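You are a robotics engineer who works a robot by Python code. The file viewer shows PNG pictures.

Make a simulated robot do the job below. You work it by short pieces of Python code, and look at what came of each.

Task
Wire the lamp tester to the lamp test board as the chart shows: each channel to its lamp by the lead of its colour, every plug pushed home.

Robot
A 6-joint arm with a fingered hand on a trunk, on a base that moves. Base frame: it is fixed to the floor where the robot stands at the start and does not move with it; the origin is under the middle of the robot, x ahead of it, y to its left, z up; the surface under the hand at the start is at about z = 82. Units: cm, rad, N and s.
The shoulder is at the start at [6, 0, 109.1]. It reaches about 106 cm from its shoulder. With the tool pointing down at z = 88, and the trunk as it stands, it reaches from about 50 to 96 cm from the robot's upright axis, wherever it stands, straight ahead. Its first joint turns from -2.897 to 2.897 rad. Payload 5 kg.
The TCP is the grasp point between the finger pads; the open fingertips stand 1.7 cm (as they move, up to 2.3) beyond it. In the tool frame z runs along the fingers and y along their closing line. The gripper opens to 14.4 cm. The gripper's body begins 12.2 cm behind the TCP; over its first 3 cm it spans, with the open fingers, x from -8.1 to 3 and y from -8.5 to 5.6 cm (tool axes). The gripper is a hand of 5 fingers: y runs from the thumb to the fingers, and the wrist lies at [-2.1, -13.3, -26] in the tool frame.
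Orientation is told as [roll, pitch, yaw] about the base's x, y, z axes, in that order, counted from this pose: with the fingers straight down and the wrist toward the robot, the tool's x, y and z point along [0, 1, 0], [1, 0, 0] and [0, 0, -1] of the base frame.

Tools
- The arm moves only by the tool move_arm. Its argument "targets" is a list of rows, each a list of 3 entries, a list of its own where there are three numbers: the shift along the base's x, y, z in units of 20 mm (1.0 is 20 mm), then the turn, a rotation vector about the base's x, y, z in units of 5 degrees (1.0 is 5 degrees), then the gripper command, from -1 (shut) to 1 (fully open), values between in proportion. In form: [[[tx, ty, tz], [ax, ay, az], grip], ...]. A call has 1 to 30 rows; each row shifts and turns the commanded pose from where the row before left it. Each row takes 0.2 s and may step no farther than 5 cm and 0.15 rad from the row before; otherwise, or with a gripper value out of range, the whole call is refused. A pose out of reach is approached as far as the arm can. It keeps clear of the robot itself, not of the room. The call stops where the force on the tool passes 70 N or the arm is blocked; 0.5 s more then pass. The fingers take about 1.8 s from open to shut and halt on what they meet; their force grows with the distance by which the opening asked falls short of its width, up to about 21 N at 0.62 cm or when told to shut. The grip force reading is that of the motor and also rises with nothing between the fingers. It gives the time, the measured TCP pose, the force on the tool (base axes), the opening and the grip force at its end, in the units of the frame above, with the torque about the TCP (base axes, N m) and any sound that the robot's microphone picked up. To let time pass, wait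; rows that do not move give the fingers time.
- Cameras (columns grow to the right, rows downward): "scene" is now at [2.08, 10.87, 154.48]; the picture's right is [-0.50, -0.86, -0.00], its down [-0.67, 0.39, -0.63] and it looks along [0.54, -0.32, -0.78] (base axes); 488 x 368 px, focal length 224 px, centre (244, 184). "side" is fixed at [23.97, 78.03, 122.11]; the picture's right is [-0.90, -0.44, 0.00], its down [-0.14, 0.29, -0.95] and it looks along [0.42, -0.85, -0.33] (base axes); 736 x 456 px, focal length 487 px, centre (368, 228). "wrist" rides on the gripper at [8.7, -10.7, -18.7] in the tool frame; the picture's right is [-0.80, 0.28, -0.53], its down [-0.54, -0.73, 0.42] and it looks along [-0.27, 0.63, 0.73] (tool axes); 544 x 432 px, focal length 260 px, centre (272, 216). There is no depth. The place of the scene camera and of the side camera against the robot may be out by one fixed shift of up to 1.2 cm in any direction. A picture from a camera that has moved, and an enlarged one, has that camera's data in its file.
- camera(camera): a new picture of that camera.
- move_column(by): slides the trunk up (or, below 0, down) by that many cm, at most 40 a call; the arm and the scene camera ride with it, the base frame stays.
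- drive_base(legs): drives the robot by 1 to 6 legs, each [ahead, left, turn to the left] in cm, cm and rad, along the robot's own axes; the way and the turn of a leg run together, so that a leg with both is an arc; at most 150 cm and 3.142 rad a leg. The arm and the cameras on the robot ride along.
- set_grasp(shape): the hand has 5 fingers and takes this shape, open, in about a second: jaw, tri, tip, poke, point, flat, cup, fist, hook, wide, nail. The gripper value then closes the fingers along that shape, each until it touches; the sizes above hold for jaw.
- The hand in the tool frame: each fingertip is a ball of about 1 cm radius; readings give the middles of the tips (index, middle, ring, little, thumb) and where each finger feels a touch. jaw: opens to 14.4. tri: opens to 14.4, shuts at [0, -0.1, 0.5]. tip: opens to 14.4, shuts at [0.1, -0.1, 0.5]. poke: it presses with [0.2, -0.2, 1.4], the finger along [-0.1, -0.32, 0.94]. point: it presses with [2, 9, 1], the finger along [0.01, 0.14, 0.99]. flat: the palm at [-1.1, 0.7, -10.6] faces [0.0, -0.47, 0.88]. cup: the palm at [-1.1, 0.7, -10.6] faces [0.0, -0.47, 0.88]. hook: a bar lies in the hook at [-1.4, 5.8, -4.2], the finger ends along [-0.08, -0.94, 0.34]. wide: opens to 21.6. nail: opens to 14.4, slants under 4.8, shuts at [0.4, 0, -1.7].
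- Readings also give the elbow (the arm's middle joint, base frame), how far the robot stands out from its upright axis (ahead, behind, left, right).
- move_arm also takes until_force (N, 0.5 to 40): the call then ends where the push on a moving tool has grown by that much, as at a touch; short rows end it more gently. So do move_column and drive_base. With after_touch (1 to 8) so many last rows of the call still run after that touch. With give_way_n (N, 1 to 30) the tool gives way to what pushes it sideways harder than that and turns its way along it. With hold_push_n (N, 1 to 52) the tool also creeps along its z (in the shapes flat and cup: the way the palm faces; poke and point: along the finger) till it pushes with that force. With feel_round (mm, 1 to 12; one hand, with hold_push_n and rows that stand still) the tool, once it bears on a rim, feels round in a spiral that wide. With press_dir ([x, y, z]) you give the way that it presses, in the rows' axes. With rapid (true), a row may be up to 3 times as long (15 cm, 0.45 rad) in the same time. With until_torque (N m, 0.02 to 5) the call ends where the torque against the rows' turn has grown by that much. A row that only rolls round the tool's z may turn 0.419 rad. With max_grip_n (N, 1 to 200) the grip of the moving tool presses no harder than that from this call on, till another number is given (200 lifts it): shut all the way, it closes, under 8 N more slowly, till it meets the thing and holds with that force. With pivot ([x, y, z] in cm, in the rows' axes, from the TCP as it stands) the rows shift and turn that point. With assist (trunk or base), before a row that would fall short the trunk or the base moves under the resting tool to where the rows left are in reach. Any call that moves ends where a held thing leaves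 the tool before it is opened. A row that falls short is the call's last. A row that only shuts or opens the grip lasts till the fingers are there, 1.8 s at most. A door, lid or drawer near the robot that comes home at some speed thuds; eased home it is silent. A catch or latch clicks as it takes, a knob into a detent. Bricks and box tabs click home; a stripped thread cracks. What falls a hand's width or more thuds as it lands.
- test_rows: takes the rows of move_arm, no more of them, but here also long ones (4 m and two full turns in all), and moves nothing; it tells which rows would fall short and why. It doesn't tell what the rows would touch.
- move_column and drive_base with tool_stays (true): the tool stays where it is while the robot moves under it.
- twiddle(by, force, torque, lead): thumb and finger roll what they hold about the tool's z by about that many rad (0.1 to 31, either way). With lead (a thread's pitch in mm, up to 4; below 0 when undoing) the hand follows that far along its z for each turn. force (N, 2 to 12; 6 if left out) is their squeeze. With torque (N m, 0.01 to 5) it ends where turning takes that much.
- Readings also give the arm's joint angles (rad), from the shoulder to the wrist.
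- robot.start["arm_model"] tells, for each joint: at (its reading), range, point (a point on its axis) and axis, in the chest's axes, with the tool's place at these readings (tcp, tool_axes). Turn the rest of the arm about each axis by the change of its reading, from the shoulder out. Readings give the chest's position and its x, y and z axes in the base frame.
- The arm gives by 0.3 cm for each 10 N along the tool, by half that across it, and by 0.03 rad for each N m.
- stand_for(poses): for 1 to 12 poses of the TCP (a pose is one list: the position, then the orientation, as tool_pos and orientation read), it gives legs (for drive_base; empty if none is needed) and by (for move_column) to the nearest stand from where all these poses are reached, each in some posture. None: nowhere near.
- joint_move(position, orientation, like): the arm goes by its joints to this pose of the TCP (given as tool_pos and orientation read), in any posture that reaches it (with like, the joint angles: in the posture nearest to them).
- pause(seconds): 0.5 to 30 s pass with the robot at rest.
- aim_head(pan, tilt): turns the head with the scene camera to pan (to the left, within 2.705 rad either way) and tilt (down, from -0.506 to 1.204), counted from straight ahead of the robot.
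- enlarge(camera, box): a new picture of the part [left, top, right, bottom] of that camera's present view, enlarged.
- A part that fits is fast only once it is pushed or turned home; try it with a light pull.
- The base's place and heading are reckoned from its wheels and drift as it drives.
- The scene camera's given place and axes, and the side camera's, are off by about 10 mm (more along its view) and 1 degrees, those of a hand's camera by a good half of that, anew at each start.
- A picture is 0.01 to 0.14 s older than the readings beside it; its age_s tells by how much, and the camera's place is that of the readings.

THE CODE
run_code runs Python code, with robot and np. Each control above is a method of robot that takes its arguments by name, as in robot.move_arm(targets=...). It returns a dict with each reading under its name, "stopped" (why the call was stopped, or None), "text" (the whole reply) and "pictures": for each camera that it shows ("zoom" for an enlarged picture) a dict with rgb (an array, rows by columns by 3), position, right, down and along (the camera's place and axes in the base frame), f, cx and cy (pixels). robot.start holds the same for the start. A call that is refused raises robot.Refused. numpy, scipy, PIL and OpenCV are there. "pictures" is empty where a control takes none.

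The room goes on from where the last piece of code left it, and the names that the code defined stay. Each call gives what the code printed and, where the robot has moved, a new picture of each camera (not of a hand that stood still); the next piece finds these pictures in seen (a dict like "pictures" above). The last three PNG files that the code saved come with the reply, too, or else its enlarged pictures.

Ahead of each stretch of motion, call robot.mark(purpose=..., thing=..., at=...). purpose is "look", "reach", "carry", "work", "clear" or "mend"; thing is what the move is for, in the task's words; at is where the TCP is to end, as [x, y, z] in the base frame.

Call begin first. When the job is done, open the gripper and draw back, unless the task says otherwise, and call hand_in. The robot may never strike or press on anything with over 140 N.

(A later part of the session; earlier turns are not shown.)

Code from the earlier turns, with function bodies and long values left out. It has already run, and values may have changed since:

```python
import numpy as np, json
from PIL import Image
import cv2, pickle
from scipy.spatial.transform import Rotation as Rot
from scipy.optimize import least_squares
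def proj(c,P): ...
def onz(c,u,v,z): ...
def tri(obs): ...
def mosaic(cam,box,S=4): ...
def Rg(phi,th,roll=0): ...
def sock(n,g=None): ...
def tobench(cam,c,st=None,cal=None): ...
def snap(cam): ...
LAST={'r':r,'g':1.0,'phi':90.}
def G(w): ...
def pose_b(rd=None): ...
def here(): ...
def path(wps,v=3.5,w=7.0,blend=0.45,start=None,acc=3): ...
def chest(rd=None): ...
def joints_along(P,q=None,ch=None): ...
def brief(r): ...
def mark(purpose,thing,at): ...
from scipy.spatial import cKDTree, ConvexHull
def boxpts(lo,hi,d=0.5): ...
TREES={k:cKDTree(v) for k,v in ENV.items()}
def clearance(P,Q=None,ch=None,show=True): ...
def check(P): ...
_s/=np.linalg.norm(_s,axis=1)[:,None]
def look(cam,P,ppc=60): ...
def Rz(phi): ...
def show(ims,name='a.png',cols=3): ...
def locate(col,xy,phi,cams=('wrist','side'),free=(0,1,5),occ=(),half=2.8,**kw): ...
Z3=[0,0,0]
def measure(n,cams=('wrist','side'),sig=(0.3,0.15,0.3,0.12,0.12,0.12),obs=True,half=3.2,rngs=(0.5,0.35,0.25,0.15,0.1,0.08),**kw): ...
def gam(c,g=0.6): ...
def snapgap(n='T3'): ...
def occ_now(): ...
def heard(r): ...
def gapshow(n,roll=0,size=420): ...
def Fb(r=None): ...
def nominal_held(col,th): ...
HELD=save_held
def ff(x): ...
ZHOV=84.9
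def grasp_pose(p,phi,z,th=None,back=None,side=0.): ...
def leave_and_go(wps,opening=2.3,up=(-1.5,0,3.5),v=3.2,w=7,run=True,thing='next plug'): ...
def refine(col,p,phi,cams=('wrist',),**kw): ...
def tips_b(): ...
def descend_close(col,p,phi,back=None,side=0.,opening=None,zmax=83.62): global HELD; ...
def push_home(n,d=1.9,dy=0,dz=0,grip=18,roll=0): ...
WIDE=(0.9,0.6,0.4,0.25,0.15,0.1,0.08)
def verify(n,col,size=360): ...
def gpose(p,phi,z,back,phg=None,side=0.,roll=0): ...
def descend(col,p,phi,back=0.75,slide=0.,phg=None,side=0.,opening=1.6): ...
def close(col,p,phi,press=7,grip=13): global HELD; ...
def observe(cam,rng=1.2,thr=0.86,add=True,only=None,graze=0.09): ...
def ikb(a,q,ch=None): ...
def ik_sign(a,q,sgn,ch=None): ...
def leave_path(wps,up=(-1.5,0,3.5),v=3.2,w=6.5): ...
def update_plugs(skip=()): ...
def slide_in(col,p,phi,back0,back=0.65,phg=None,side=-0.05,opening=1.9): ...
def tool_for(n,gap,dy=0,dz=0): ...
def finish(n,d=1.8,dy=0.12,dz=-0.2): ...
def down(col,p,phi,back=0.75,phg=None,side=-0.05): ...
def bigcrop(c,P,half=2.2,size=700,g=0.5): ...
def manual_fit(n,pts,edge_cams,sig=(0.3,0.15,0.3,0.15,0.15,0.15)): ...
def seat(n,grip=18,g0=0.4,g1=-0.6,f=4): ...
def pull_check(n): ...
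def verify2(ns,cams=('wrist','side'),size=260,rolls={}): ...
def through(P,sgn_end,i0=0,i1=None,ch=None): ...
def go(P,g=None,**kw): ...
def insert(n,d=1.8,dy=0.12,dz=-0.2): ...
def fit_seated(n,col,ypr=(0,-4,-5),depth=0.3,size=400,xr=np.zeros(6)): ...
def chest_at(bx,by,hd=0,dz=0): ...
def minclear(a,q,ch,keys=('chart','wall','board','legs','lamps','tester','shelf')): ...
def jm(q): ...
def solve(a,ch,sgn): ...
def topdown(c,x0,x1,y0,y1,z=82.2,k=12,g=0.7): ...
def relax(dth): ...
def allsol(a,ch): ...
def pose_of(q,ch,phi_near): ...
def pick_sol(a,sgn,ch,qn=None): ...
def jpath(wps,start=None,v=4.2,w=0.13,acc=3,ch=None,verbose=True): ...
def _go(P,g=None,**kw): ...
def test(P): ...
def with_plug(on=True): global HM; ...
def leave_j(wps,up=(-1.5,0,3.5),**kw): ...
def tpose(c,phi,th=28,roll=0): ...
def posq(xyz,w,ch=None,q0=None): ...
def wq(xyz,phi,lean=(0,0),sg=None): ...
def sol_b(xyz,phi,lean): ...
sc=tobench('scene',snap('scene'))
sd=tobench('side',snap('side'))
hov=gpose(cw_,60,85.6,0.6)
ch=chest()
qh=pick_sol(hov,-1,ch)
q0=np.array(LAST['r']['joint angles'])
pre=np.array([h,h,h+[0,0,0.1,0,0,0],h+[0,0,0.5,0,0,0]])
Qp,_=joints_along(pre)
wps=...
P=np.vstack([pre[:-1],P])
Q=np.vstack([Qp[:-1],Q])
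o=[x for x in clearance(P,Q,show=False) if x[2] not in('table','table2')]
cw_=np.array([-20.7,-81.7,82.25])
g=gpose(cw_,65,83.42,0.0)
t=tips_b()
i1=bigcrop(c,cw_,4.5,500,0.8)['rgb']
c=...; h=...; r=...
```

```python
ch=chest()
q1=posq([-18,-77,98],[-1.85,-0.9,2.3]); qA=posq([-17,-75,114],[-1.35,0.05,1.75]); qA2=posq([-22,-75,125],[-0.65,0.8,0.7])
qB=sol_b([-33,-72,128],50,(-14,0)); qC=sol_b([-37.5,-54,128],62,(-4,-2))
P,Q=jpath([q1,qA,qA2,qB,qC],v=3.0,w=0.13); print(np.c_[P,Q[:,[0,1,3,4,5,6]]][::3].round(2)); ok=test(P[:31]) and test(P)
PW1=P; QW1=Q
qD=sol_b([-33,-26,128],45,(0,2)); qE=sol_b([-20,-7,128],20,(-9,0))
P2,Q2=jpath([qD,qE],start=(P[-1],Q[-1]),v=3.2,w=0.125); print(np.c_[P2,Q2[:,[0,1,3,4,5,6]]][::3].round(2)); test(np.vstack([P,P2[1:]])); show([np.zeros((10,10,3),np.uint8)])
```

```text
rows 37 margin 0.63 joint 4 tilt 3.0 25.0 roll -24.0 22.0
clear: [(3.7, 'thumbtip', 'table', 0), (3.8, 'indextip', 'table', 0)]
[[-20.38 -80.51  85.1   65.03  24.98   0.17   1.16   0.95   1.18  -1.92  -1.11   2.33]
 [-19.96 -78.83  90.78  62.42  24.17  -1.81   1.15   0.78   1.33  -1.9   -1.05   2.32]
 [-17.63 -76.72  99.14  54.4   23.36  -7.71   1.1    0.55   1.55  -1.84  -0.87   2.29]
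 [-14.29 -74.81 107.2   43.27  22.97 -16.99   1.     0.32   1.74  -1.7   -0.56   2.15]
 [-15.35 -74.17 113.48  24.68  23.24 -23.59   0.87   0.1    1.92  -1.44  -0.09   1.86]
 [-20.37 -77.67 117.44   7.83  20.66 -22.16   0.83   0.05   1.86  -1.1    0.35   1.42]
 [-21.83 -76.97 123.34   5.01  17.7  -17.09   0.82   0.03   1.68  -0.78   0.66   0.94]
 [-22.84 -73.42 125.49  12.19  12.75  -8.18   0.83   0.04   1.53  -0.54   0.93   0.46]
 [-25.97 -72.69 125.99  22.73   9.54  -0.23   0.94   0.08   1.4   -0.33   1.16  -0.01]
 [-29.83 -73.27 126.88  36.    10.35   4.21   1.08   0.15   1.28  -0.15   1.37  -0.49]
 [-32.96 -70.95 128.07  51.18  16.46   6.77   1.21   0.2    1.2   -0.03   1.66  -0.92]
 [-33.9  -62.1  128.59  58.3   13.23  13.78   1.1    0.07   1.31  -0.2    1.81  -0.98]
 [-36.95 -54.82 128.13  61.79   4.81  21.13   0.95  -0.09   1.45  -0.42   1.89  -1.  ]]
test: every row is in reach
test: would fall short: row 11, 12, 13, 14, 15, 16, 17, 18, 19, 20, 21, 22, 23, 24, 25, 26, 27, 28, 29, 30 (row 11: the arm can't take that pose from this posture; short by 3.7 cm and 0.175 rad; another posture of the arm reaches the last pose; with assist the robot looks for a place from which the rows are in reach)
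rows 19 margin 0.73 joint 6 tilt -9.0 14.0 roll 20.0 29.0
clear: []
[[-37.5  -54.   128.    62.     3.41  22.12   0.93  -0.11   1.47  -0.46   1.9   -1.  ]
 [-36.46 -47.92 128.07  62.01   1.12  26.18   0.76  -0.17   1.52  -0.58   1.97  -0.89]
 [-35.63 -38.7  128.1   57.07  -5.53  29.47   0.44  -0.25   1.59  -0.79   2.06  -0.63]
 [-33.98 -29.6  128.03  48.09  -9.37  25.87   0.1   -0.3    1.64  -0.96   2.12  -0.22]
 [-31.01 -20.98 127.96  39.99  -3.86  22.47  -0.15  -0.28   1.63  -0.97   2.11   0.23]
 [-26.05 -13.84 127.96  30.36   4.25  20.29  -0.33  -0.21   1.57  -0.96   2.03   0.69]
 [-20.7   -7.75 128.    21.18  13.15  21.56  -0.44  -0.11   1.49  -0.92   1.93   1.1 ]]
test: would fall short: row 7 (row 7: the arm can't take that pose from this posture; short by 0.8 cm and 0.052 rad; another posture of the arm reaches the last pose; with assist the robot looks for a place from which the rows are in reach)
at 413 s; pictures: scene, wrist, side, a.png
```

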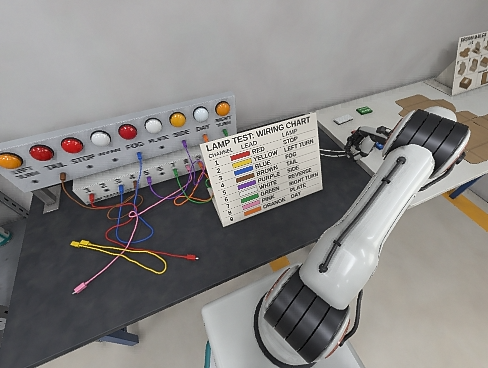

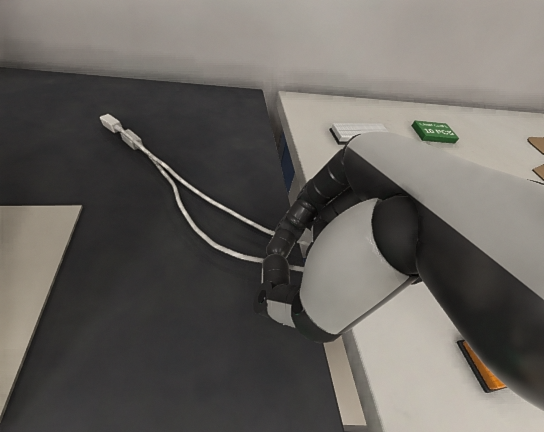

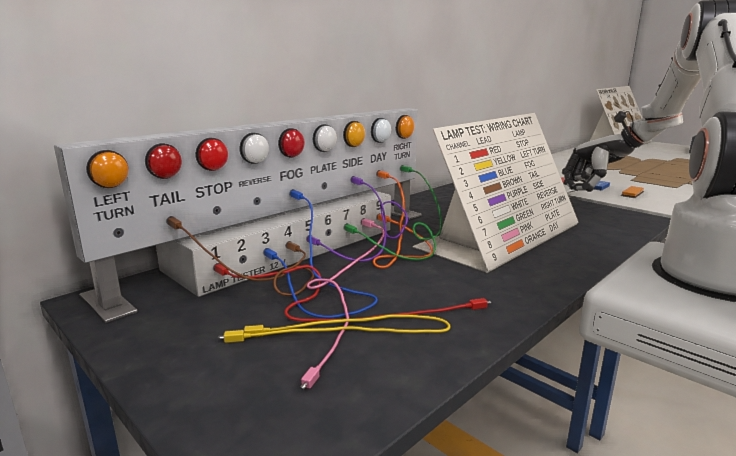

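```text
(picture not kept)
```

```python
for v in(3.1,3.3,3.5):
    P,Q=jpath([q1,qA,qA2,qB],v=v,w=0.135)
    if len(P)<=31 and test(P): break
else: raise Exception('no path')
mark('carry','white lead',P[-1]); r=go(P,-1)
m=mosaic('side',[520,0,736,270],S=4); Image.fromarray(gam(m,0.8)['rgb']).save('a.png')
```

```text
rows 31 margin 0.63 joint 4 tilt 12.0 25.0 roll -24.0 7.0
clear: [(3.7, 'thumbtip', 'table', 0), (3.8, 'indextip', 'table', 0)]
rows 30 margin 0.63 joint 4 tilt 12.0 25.0 roll -24.0 7.0
clear: [(3.7, 'thumbtip', 'table', 0), (3.8, 'indextip', 'table', 0)]
test: every row is in reach
t 419.8 stopped: None | pose [-33.139 -72.104 128.16   50.13   15.814   5.787] | F [ 0.472  0.166 -0.3  ] w 0.0 gf 5.1 | q [1.213, 0.208, 0.0, 1.19, -0.017, 1.634, -0.904]
at 421 s; pictures: scene, wrist, side, a.png
```

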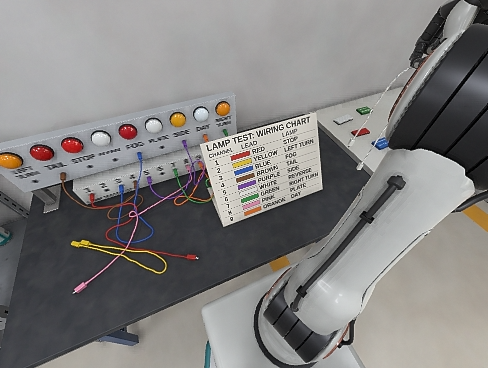

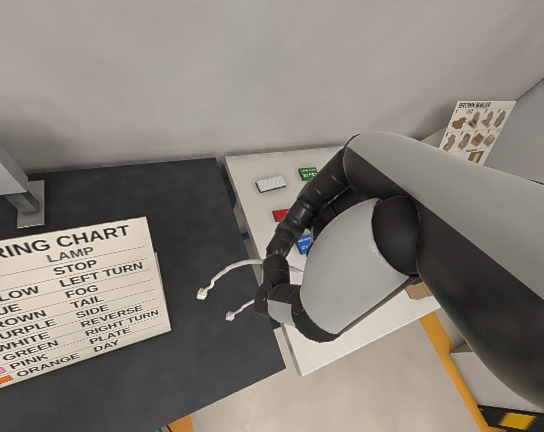

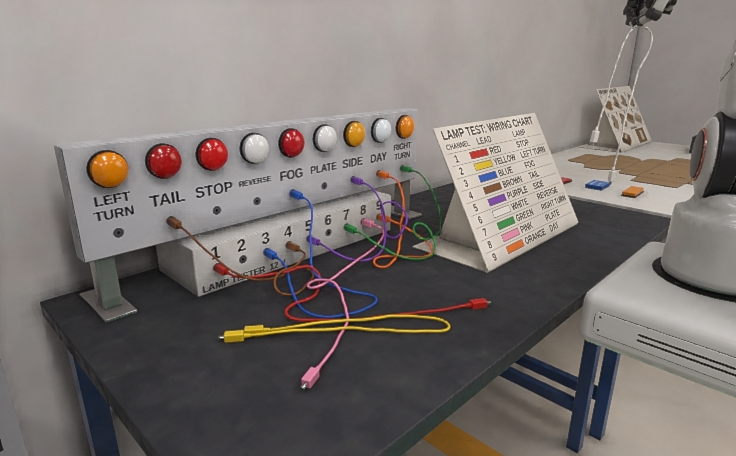

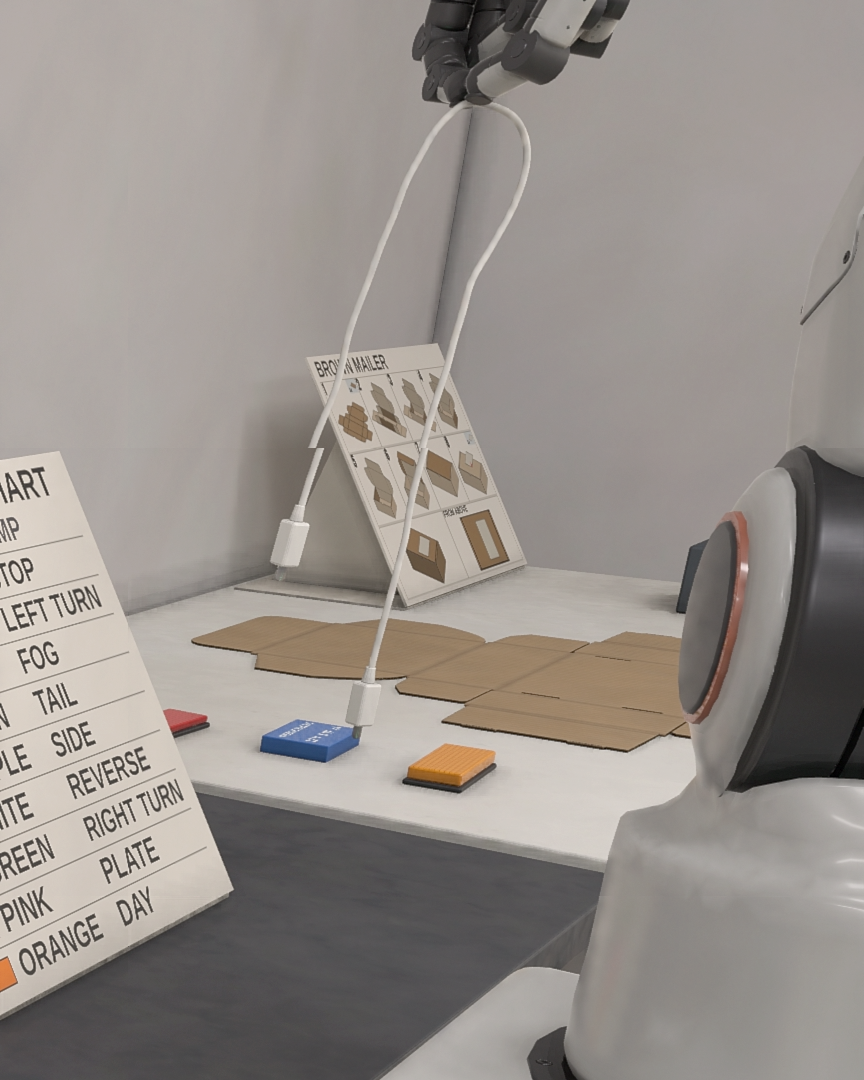

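```python
qC=sol_b([-37.5,-54,127],62,(-4,-2)); qD=sol_b([-33.5,-26,126],65,(0,2)); qE=sol_b([-18,-6.5,124.5],65,(-10,0))
P,Q=jpath([qC,qD,qE],v=3.2,w=0.125); print(P[::3].round(1))
qF=sol_b([-20.5,-7.5,118],65,(-8,2)); qG=sol_b([-28,-10.5,106],65,(-2,4)); qH=sol_b([-39,-15,93],65,(5,6)); qI=sol_b([-44,-17.5,85.6],65,(9,6))
P2,Q2=jpath([qF,qG,qH,qI],start=(P[-1],Q[-1]),v=2.4,w=0.11); print(np.c_[P2,Q2[:,[0,1,3,4,5,6]]][::3].round(2))
if len(P)<=31 and test(P):
    mark('carry','white lead',P2[-1]); r=go(P,-1)
    m=mosaic('side',[250,0,560,330],S=3); Image.fromarray(m['rgb']).save('a.png')
```

```text
rows 25 margin 0.85 joint 4 tilt -9.0 16.0 roll 6.0 28.0
clear: []
[[-33.1 -72.1 128.2  50.1  15.8   5.8]
 [-35.3 -66.2 127.8  54.2  11.4  11.3]
 [-37.3 -57.  127.2  59.7   5.8  19.5]
 [-36.9 -47.6 126.6  65.3  -1.2  26.1]
 [-35.3 -38.3 126.3  66.   -6.9  28.2]
 [-34.1 -28.9 126.   65.3  -9.4  26.2]
 [-31.2 -20.1 125.7  64.6  -6.4  22. ]
 [-24.8 -13.2 125.   65.   -2.1  14.7]
 [-18.9  -7.2 124.5  65.1   3.8   9.6]]
rows 23 margin 0.1 joint 4 tilt -25.0 5.0 roll 9.0 40.0
clear: [(1.4, 'index', 'table', 23), (1.5, 'indextip', 'table', 23)]
[[-18.16  -6.43 124.45  65.01   4.69   9.07  -0.45  -0.09   1.57  -0.8    1.54   0.5 ]
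 [-19.74  -6.95 120.14  64.88   0.81  10.08  -0.47  -0.1    1.68  -0.82   1.51   0.54]
 [-22.64  -8.47 114.06  65.2   -4.56  13.36  -0.47  -0.11   1.83  -0.81   1.47   0.55]
 [-26.39  -9.8  108.39  65.07  -8.86  18.11  -0.47  -0.12   1.96  -0.78   1.43   0.54]
 [-30.39 -11.37 102.97  64.89 -13.26  22.7   -0.47  -0.12   2.1   -0.74   1.39   0.54]
 [-34.68 -13.18  97.85  64.64 -17.78  27.26  -0.46  -0.11   2.23  -0.71   1.33   0.53]
 [-39.18 -14.97  92.91  64.99 -21.5   32.09  -0.46  -0.08   2.35  -0.66   1.24   0.52]
 [-42.91 -16.85  87.39  65.06 -24.59  38.07  -0.42   0.02   2.44  -0.6    1.11   0.5 ]]
test: every row is in reach
t 428.7 stopped: None | pose [-18.06   -6.464 124.4    64.741   4.698   8.938] | F [ 0.089  0.349 -0.5  ] w 0.0 gf 5.4 | q [-0.447, -0.091, 0.0, 1.58, -0.798, 1.541, 0.506]
at 429 s; pictures: scene, wrist, side, a.png
```

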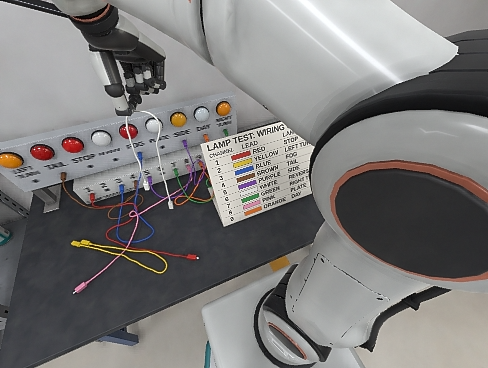

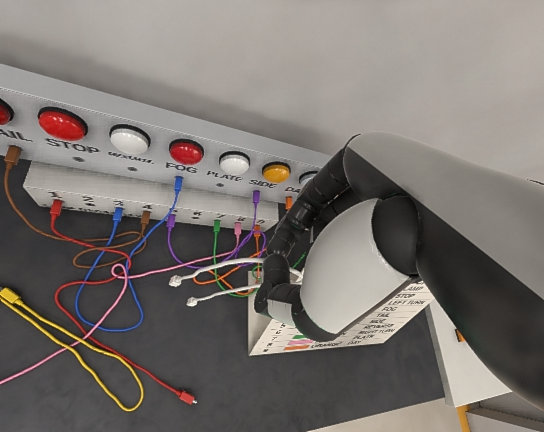

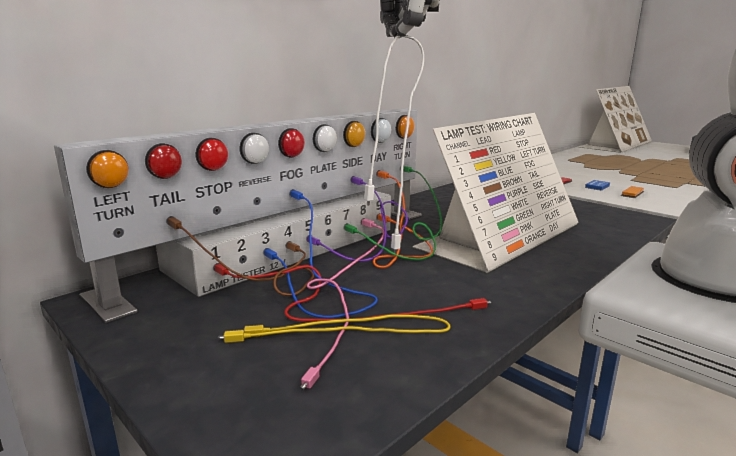

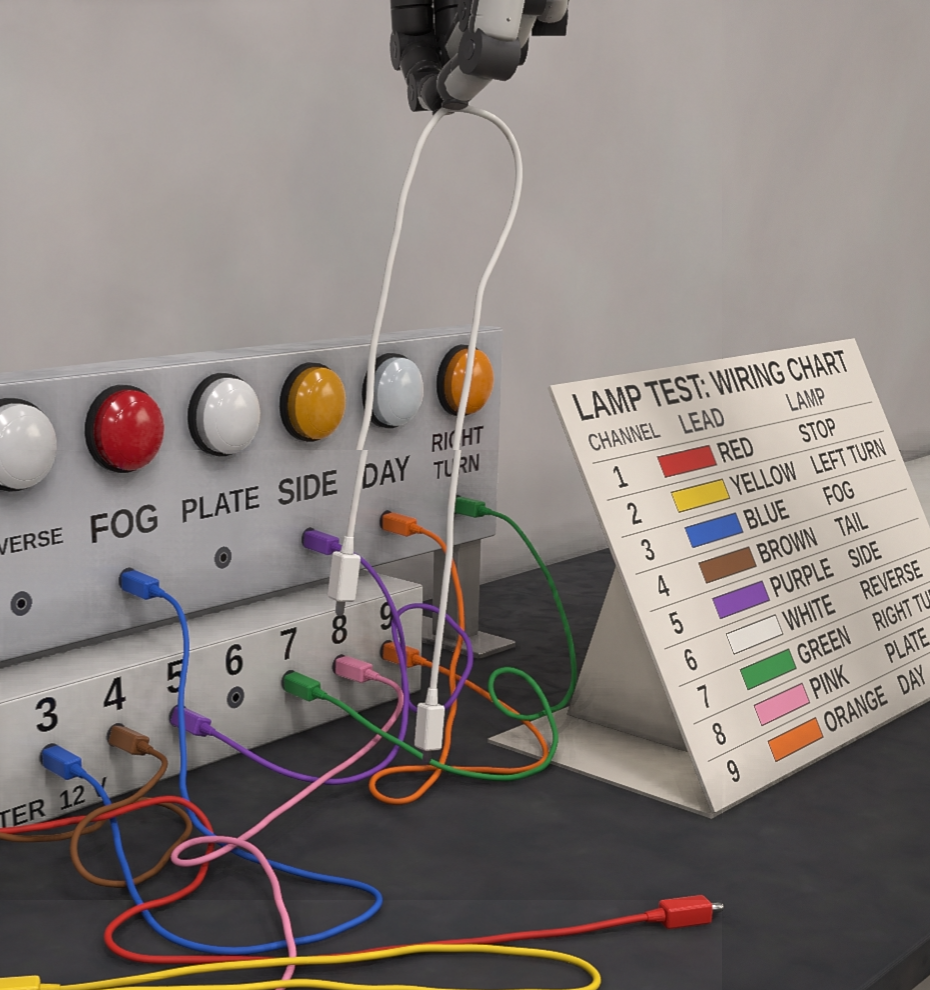

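```python
sc=tobench('scene',snap('scene')); sd=tobench('side',snap('side'))
print(tri([(sc,171,209),(sd,393,252)]),tri([(sc,147,190),(sd,363.3,205)]))
qF=sol_b([-19,-7,119],65,(-9,1)); qG=sol_b([-28,-10,106],65,(-2,4)); qH=sol_b([-38.5,-14,93],63,(4,7)); qI=sol_b([-43.5,-16,85.6],60,(7,8))
P,Q=jpath([qF,qG,qH,qI],v=2.4,w=0.11)
o=clearance(P,Q,show=False)
if o[0][0]>1.0 and np.max(Q[:,3])<2.5 and test(P):
    mark('carry','white lead',P[-1]); r=go(P,-1)
    m=mosaic('side',[300,180,600,380],S=4); Image.fromarray(m['rgb']).save('a.png')
```

```text
(array([-18.858,  -4.9  ,  87.405]), [np.float64(0.10427762429809041), np.float64(0.10427762429810997)]) (array([-15.64 ,  -0.303,  96.797]), [np.float64(0.12378885415225115), np.float64(0.12378885415226355)])
rows 23 margin 0.11 joint 4 tilt -28.0 5.0 roll 9.0 33.0
clear: [(2.1, 'index', 'table', 23), (2.1, 'indextip', 'table', 23)]
test: every row is in reach
t 437.4 stopped: None | pose [-43.624 -15.91   85.49   59.813 -28.648  33.575] | F [-0.222  0.028  0.8  ] w 0.0 gf 5.3 | q [-0.518, 0.075, 0.0, 2.452, -0.663, 1.1, 0.724]
at 437 s; pictures: scene, wrist, side, a.png
```

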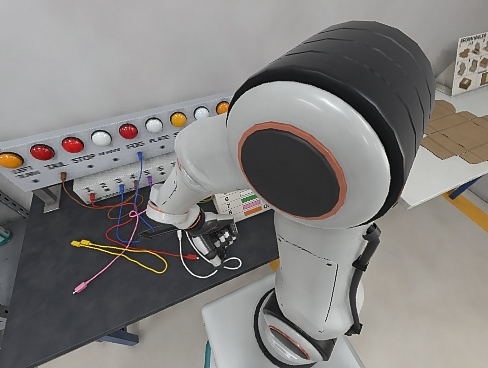

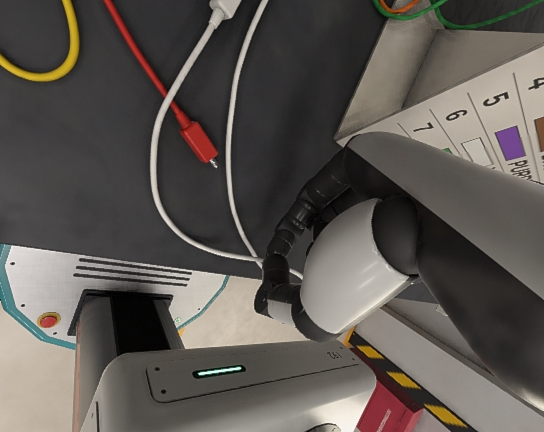

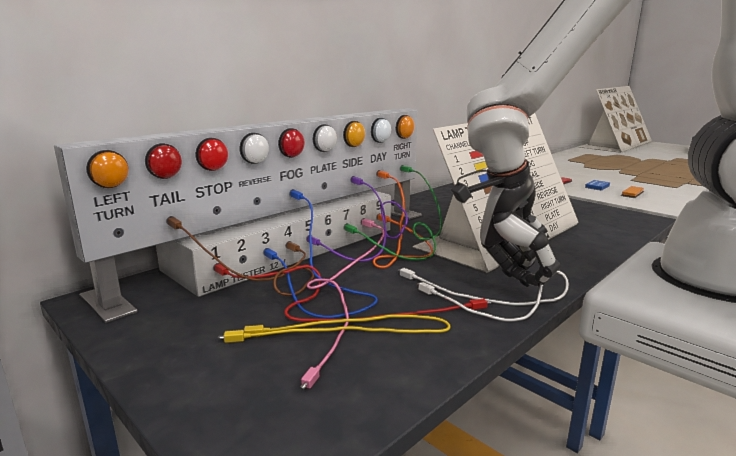

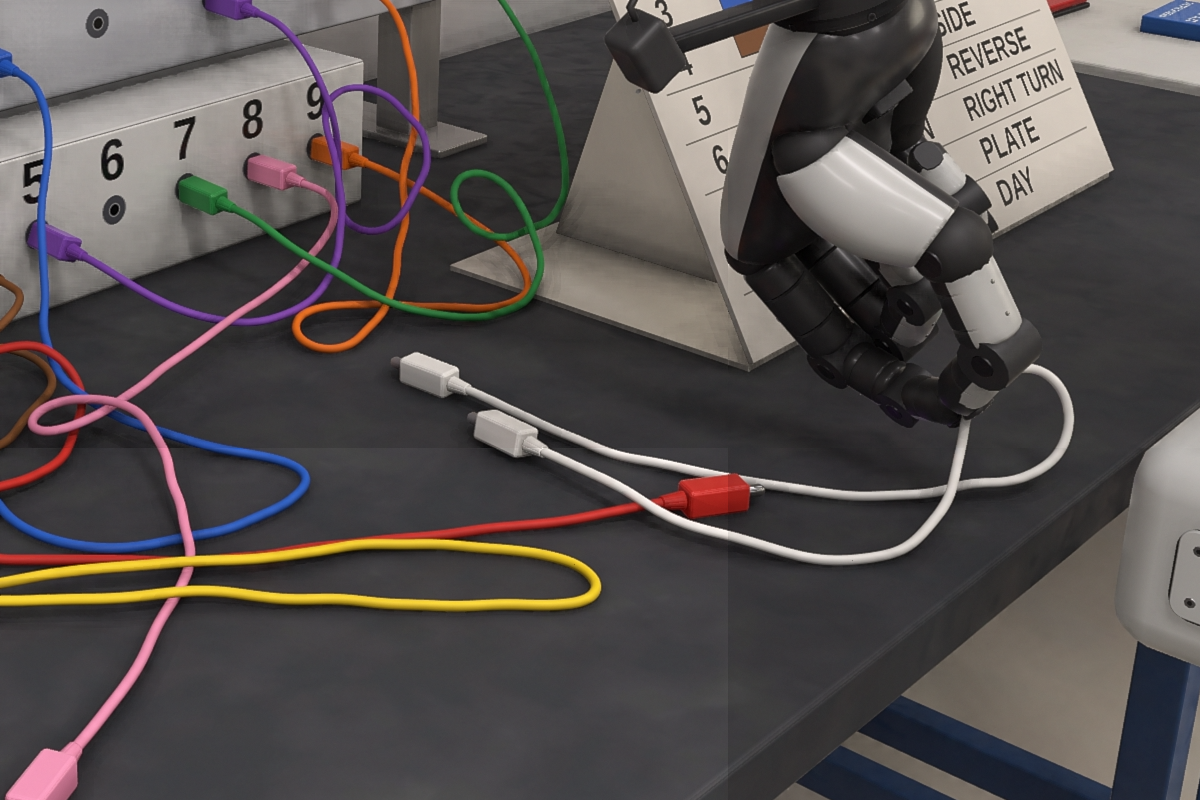

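```python
g1=onz(sd,300+428/4,180+375/4,82.6); g2=onz(sd,300+505/4,180+434/4,82.6); print(g1,g2)
pw1,phw1,i1=locate('white',g1[:2],0,cams=('side',),rngs=WIDE)
pw2,phw2,i2=locate('white',g2[:2],0,cams=('side',),rngs=WIDE)
print((pw2-pw1)@Rz(phw1)); show(i1+i2)
```

```text
[-20.125  -7.526  82.6  ] [-26.667  -5.184  82.6  ]
fit white n [73] inl 1.0 moved [-0.009 -0.089 -0.006]
  -> [-20.134  -7.615  82.6  ] -0.4
fit white n [72] inl 0.67 moved [ 0.045 -0.098 -0.126]
  -> [-26.623  -5.282  82.6  ] -7.2
[-6.503  2.292  0.   ]
at 437 s; pictures: a.png
```

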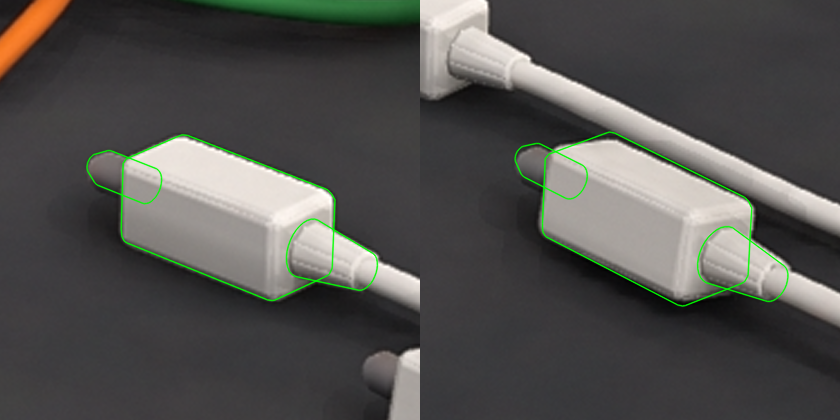

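```python
TH=28; ROLL=0; with_plug(False)
hov=gpose(pw1,phw1,ZHOV+0.2,1.0,phw1+8); qh=pick_sol(hov,1,chest()); print(qh)
h=here(); q0=np.array(LAST['r']['joint angles'])
pre=np.array([h,h,h+[0,0,0.1,0,0,0],h+[0.1,0,0.5,0,0,0]]); Qp,_=joints_along(pre)
qa=ikb(h+[1.5,1.5,4.5,0,2,-2],q0)[0]; qm=posq([-28,-6,92],0.45*qa[4:]+0.55*qh[4:])
P,Q=jpath([qa,qm,qh],start=(pre[-1],Qp[-1]),v=3.2,w=0.135); P=np.vstack([pre[:-1],P]); Q=np.vstack([Qp[:-1],Q])
print(P[::2].round(1)); o=[x for x in clearance(P,Q,show=False) if x[2]!='table']
if (not o or o[0][0]>1.5) and test(P):
    mark('clear','white lead',P[5]); mark('reach','white lead plug',hov); r=go(P,G(1.9))
    pw1,phw1,ims=refine('white',pw1,phw1,rngs=WIDE); show(ims)
```

```text
[-0.767  0.414  0.     2.241 -1.371  1.09   2.952]
rows 18 margin 0.05 joint 7 tilt -29.0 28.0 roll -0.0 34.0
clear: [(2.0, 'thumbtip', 'table', 18), (2.1, 'indextip', 'table', 18), (2.4, 'index', 'table', 0), (2.6, 'thumb', 'table', 18), (3.8, 'curled', 'table', 18)]
[[-43.6 -15.9  85.5  59.8 -28.6  33.6]
 [-43.6 -15.9  85.6  59.8 -28.6  33.6]
 [-43.2 -15.6  86.9  59.8 -28.2  33.2]
 [-40.7 -13.5  90.4  60.9 -25.4  28.8]
 [-37.  -10.9  90.8  55.8 -20.2  18.6]
 [-33.9  -8.8  91.   49.  -12.9  10.9]
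 [-30.8  -7.   91.4  41.3  -3.8   5.3]
 [-27.1  -5.9  92.1  32.5   6.6   2.1]
 [-24.   -5.7  91.1  23.4  15.4   0.6]
 [-21.8  -6.3  87.9  15.1  22.2  -0. ]
 [-20.8  -7.2  84.3   8.8  27.1  -0.1]]
test: every row is in reach
t 442.8 stopped: None | pose [-20.601  -7.316  83.51    7.445  27.846  -0.   ] | F [ 0.265 -0.755 -0.5  ] w 1.94 gf 0.2 | q [-0.77, 0.414, 0.0, 2.238, -1.367, 1.094, 2.946]
fit white n [69] inl 1.0 moved [-0.008  0.023  0.064]
  -> [-20.142  -7.592  82.6  ] 3.3
at 443 s; pictures: scene, wrist, side, a.png
```

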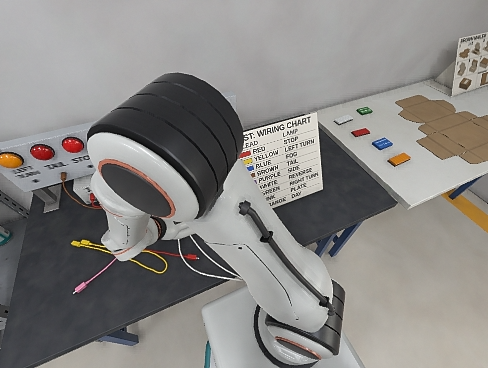

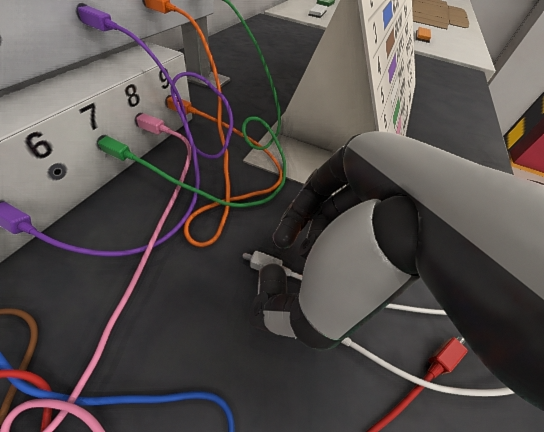

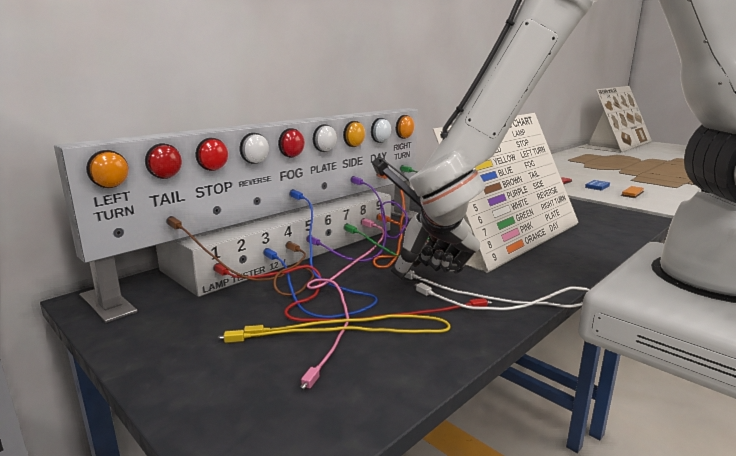

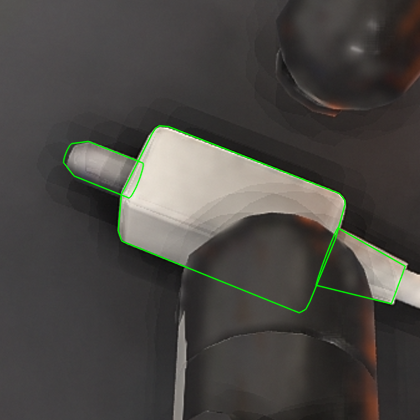

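```python
for th in(27.5,26.5,25.5):
    TH=th; a=gpose(pw1,phw1,83.1,0.85,phw1+8); q,e=ikb(a,np.array(LAST['r']['joint angles'])); print(th,q,e)
    if q[6]<2.965: break
ok=down('white',pw1,phw1,0.85,phw1+8); print(ok)
if ok: print(close('white',pw1,phw1))
```

```text
27.5 [-0.755  0.447  0.     2.265 -1.439  1.023  3.002] 0.18144502446602115
26.5 [-0.751  0.446  0.     2.257 -1.417  1.023  2.976] 0.0003952559307764209
25.5 [-0.746  0.445  0.     2.249 -1.396  1.024  2.941] 0.00015487889156099742
t 444.2 stopped: None | pose [-20.461  -7.595  81.72   11.513  25.554  -0.229] | F [-0.005  0.316 -0.3  ] w 1.94 gf 0.2 | q [-0.745, 0.436, 0.0, 2.253, -1.401, 1.03, 2.936]
tips z [83.334 83.399] behind centre [0.736 0.003] touch None
True
t 445.7 stopped: None | pose [-20.512  -7.782  81.42   11.513  25.669  -0.172] | F [-0.016  0.949  2.9  ] w 1.2 gf 12.8 | q [-0.744, 0.447, 0.0, 2.253, -1.407, 1.021, 2.951]
tips z [83.191 83.333] [0.52, 1.38, -1.71] [0.35, -1.75, -1.96] touch [[0.33, 0.87, -1.56], None, None, None, [0.14, -1.32, -1.41]]
fit white n [70] inl 0.99 moved [ 0.016  0.058 -0.004  0.071]
pc [ 0.902 -0.165 -0.898] ypr in hand [-4.142  0.189 -0.094] grip behind centre 0.83
False
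at 446 s; pictures: scene, wrist, side, a.png
```

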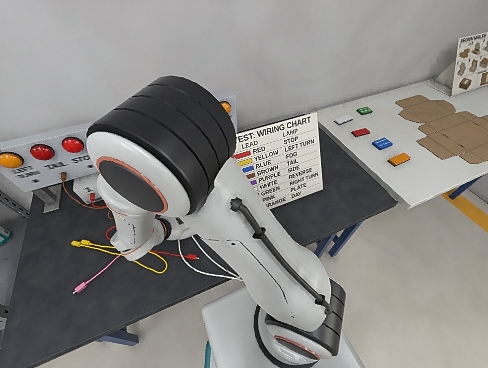

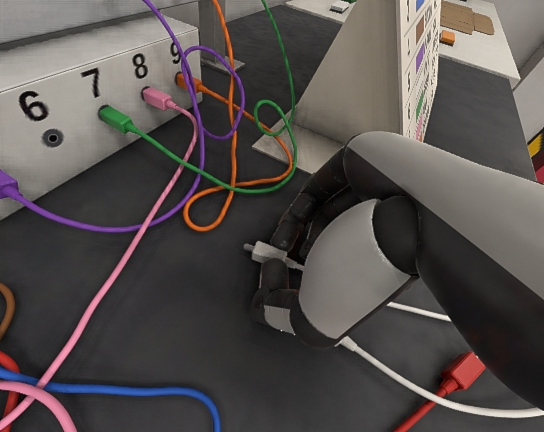

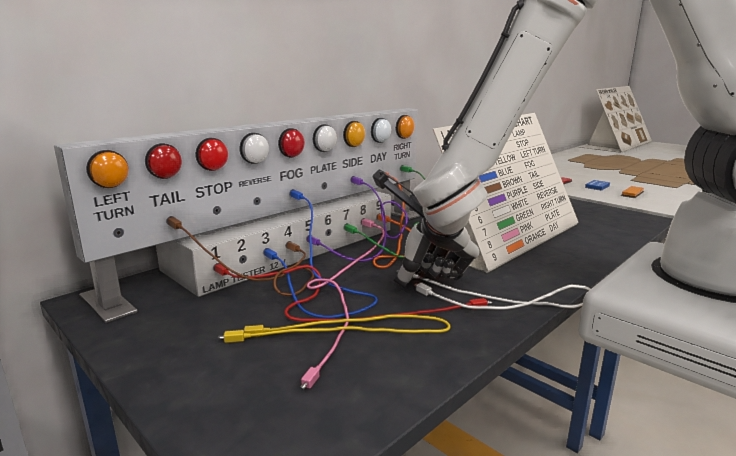

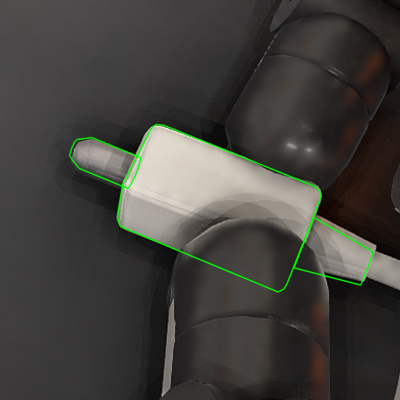

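```python
h=here(); ROLL=2; with_plug()
pre=tool_for('T6',1.3,0,0.45); print(pre)
P=path([h+[0.5,0,3.5,0,0,0],[-9,-5.6,88,7,25.6,1],pre],v=2.2,w=4); Q=check(P)
if test(P):
    mark('carry','white lead plug',pre); r=go(P,-1,max_grip_n=16)
    measure('T6')
```

```text
[-4.061 -5.351 85.644  4.144 25.835  2.   ]
rows 12 ik err 0.01 min|q6| 1.02 max dq 0.07 q end [-0.569  0.647  0.     1.711 -1.248  1.168  2.529]
clear: [(-0.2, 'plug', 'table', 0), (-0.0, 'thumbtip', 'table', 0), (0.1, 'indextip', 'table', 0), (0.6, 'thumb', 'table', 0), (0.7, 'index', 'plugs', 12), (0.7, 'indextip', 'plugs', 12), (1.0, 'index', 'table', 0), (1.0, 'thumb', 'plugs', 12), (1.0, 'thumbtip', 'plugs', 12)]
test: every row is in reach
t 449.1 stopped: None | pose [-4.014 -5.14  85.27   4.294 25.955  1.948] | F [-0.489 -1.02   0.8  ] w 0.77 gf 7.3 | q [-0.572, 0.649, 0.0, 1.716, -1.251, 1.164, 2.538]
wrist sees ['T6', 'L6']
reg [-0.068 -0.02   0.073 -0.001  0.    -0.001]
fit white n [68, 11] inl 0.95 moved [-0.157 -0.102  0.029  0.001 -0.001  0.072]
tip - socket [-1.419  0.284  0.115] yaw,pitch(down),roll [ 4.258 -0.298  1.932] pc [ 0.767 -0.074 -0.995]
at 449 s; pictures: scene, wrist, side, a.png
```

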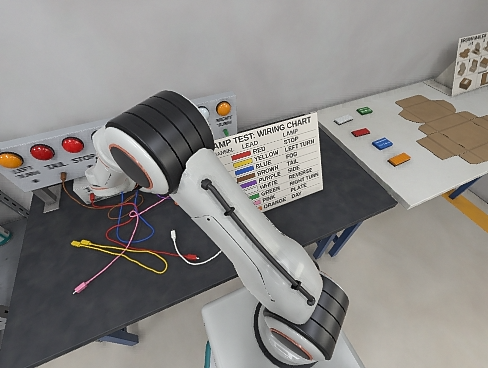

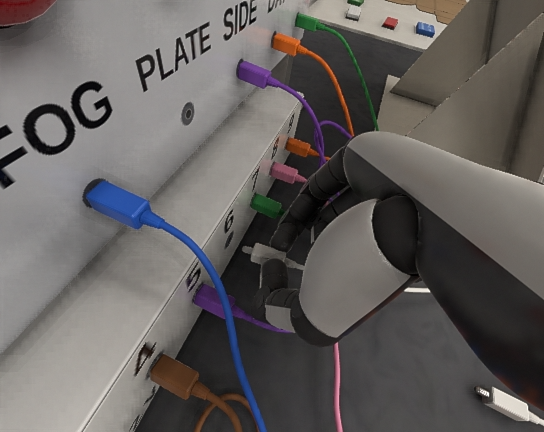

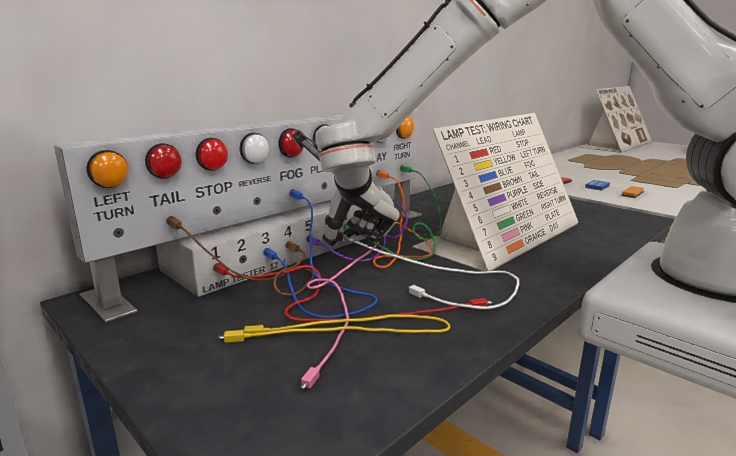

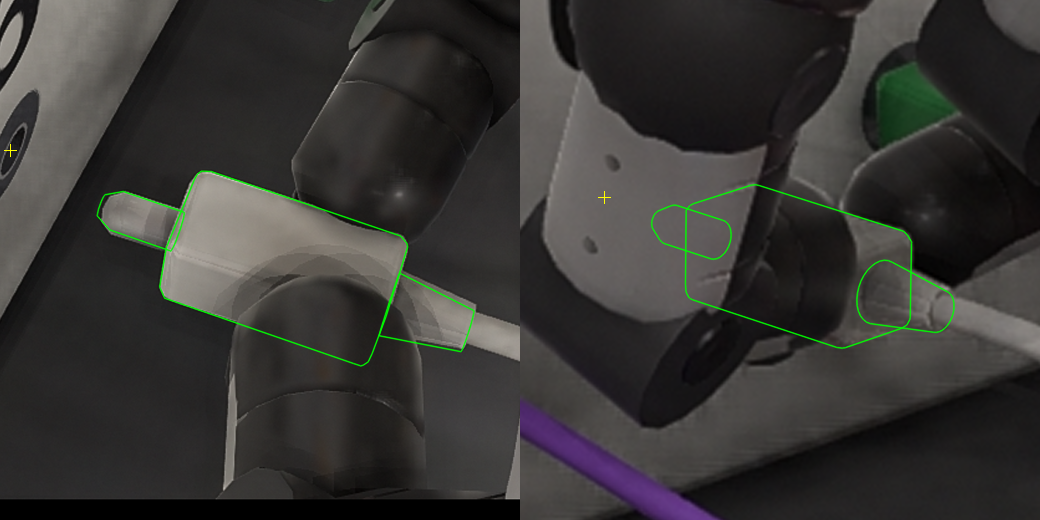

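```python
pt,Rt=pose_b(); cw=tobench('wrist',mosaic('wrist',[225,180,335,345],S=6)); cs_=look('side',pt+[0,1,2],30)
def cyl(c,r,hl,n=24,m=5): 
    a=np.linspace(0,2*np.pi,n,endpoint=False); return np.array([[c[0]+x,c[1]+r*np.cos(t),c[2]+r*np.sin(t)] for x in np.linspace(-hl,hl,m) for t in a])
def drawk(c,KN):
    im=gam(c,0.5)['rgb'].copy()
    for (cc,r_,hl) in KN:
        for x in(-hl,hl):
            pts=cyl([cc[0]+x,cc[1],cc[2]],r_,0,40,1); uv=proj(c,pts@Rt.T+pt); cv2.polylines(im,[uv.astype(np.int32)],True,(0,255,0) if x>0 else (255,255,0),1)
    return im
KN=[((0.33,-4.9,-2.6),1.2,1.15),((0.5,3.7,-2.2),0.98,0.95)]
bs=bigcrop(cs_,pt+[0,1.5,2.5],6,990,1.0)
Image.fromarray(np.hstack([drawk(cw,KN),drawk(bs,KN)])).save('a.png'); print(LAST['r']['fingertips'])
```

```text
[[0.52, 1.31, -1.66], [-1.22, -0.28, -8.45], [-3.57, -0.67, -9.28], [-5.24, -0.67, -10.02], [0.41, -1.68, -1.87]]
at 449 s; pictures: a.png
```

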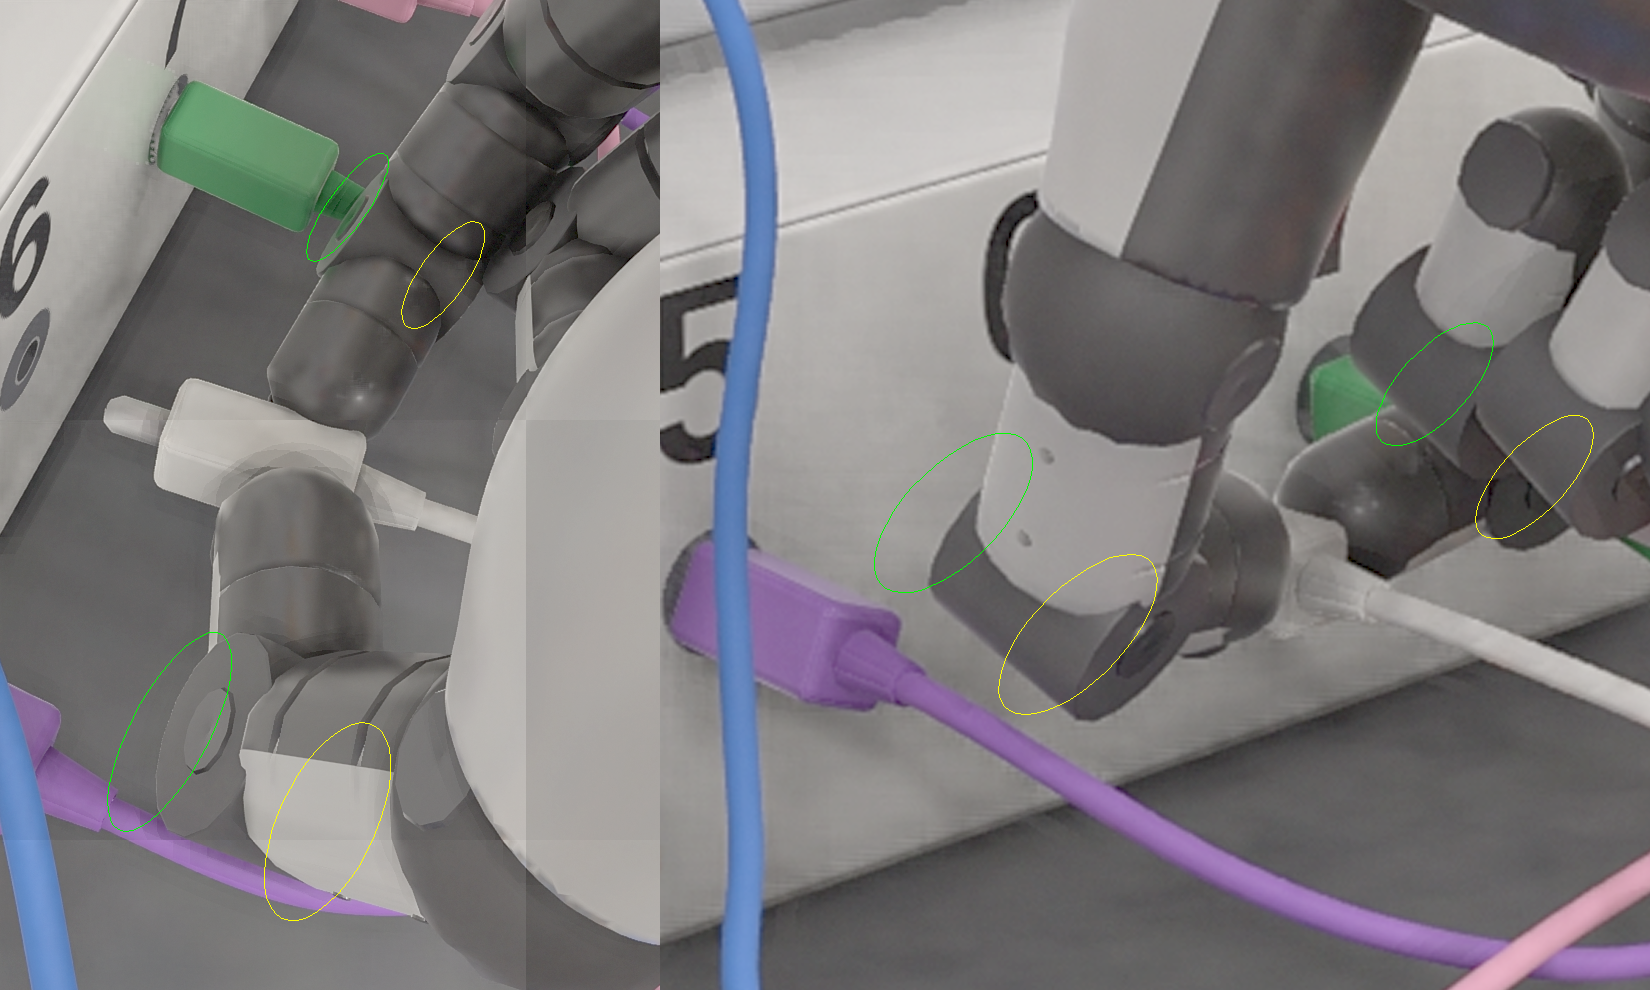

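```python
def solvek(c0,hl,uw,us):
    f=lambda x: np.r_[proj(cw,Rt@(x+[hl,0,0])+pt)-uw,proj(bs,Rt@(x-[hl,0,0])+pt)-us]
    s=least_squares(f,np.array(c0)); print(s.x,s.fun); return s.x
kt=solvek(KN[0][0],1.15,(208,731),(486,643)); ki=solvek(KN[1][0],0.95,(355,218),(865,497))
def caps(a,b,r,n=7):
    return np.vstack([np.array(a)+(np.array(b)-np.array(a))*t+r*_s for t in np.linspace(0,1,n)])
ft=LAST['r']['fingertips']
FP={'thumb':np.vstack([cyl(kt,1.2,1.15,48,9),caps(ft[4],kt,1.05)]),'index':np.vstack([cyl(ki,0.98,0.95,48,9),caps(ft[0],ki,0.9),caps(ki,(0.5,6.2,-4.7),0.92)])}
def sd_plug(X,n):
    d=X-sock(n); q=np.abs(d-[-1.39,0,0])-[1.35-0.12,0.625-0.12,0.6-0.12]
    b=np.linalg.norm(np.maximum(q,0),axis=1)+np.minimum(q.max(1),0)-0.12
    t=np.clip((-d[:,0]-2.74),0,1); c=np.linalg.norm(d-np.c_[-2.74-t,0*t,0*t],axis=1)-(0.4-0.14*t)
    return np.minimum(b,c).min()
def pose_for(n,depth,phi,th,roll,yaw=0,pitch=0):
    """hand pose with the plug's grip point placed as if the plug had this yaw and nose-down pitch"""
    ax=Rot.from_euler('ZY',[yaw,pitch],degrees=True).apply([1,0,0]); a=HELD['Rc'][:,0]
    gp=HELD['pc']+a*((np.mean([ft[0],ft[4]],0)-HELD['pc'])@a); L=(HELD['pc']+a*2.35-gp)@a
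    return np.r_[sock(n)+[depth,0,0]-ax*L-Rg(phi,th,roll)@gp,phi,th,roll]
def ovl(a,nl,nr):
    R=Rg(*a[3:]); return round(sd_plug(FP['thumb']@R.T+a[:3],nl),2),round(sd_plug(FP['index']@R.T+a[:3],nr),2)
for depth in(0.3,1.0):
  for phi,yaw in((0,0),(5,5),(8,0),(14,0)):
    print(depth,phi,yaw,[(ro,ovl(pose_for('T6',depth,phi,25.6,ro,yaw),'T5','T7')) for ro in(-3,0,3,6)])
```

```text
[-0.206 -4.587 -2.746] [ 13.382  -8.317 -15.428   4.787]
[ 0.344  3.509 -2.124] [-6.358  5.756  5.893 -3.929]
0.3 0 0 [(-3, (np.float64(-0.31), np.float64(0.21))), (0, (np.float64(-0.17), np.float64(0.12))), (3, (np.float64(-0.01), np.float64(0.01))), (6, (np.float64(0.19), np.float64(-0.08)))]
0.3 5 5 [(-3, (np.float64(-0.15), np.float64(-0.07))), (0, (np.float64(0.04), np.float64(-0.17))), (3, (np.float64(0.24), np.float64(-0.23))), (6, (np.float64(0.46), np.float64(-0.29)))]
0.3 8 0 [(-3, (np.float64(-0.11), np.float64(0.08))), (0, (np.float64(0.08), np.float64(-0.02))), (3, (np.float64(0.26), np.float64(-0.17))), (6, (np.float64(0.49), np.float64(-0.24)))]
0.3 14 0 [(-3, (np.float64(0.1), np.float64(-0.05))), (0, (np.float64(0.31), np.float64(-0.1))), (3, (np.float64(0.53), np.float64(-0.11))), (6, (np.float64(0.74), np.float64(-0.31)))]
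1.0 0 0 [(-3, (np.float64(-0.46), np.float64(0.11))), (0, (np.float64(-0.32), np.float64(0.02))), (3, (np.float64(-0.24), np.float64(-0.18))), (6, (np.float64(-0.01), np.float64(-0.24)))]
1.0 5 5 [(-3, (np.float64(-0.28), np.float64(-0.23))), (0, (np.float64(-0.13), np.float64(-0.27))), (3, (np.float64(-0.03), np.float64(-0.31))), (6, (np.float64(0.21), np.float64(-0.44)))]
1.0 8 0 [(-3, (np.float64(-0.32), np.float64(-0.04))), (0, (np.float64(-0.11), np.float64(-0.1))), (3, (np.float64(0.01), np.float64(-0.17))), (6, (np.float64(0.23), np.float64(-0.33)))]
1.0 14 0 [(-3, (np.float64(-0.11), np.float64(-0.05))), (0, (np.float64(-0.01), np.float64(-0.13))), (3, (np.float64(0.21), np.float64(-0.15))), (6, (np.float64(0.41), np.float64(-0.31)))]
at 449 s; pictures: none, as the robot has not moved
```

```python
ROLL=3; with_plug(False)
e=seat('T6'); print(Fb())
```

```text
t 451.4 stopped: stopped in row 9: the force on the tool changed by as much as was asked; the commanded pose now lies on the row's line, as far along as the tool got | pose [-2.691 -5.194 85.25   0.111 25.554  3.037] | F [-0.997  1.027 -0.4  ] w 0.71 gf 18.4 | q [-0.559, 0.698, 0.0, 1.621, -1.208, 1.225, 2.501]
tip by arm [-0.078  0.017  0.077] [0.52, 1.31, -1.66] [0.41, -1.68, -1.87] [[0.3, 0.53, -1.46], None, None, None, [0.21, -0.68, -1.39]]
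[-0.997  1.027 -0.4  ]
at 451 s; pictures: scene, wrist, side, a.png
```

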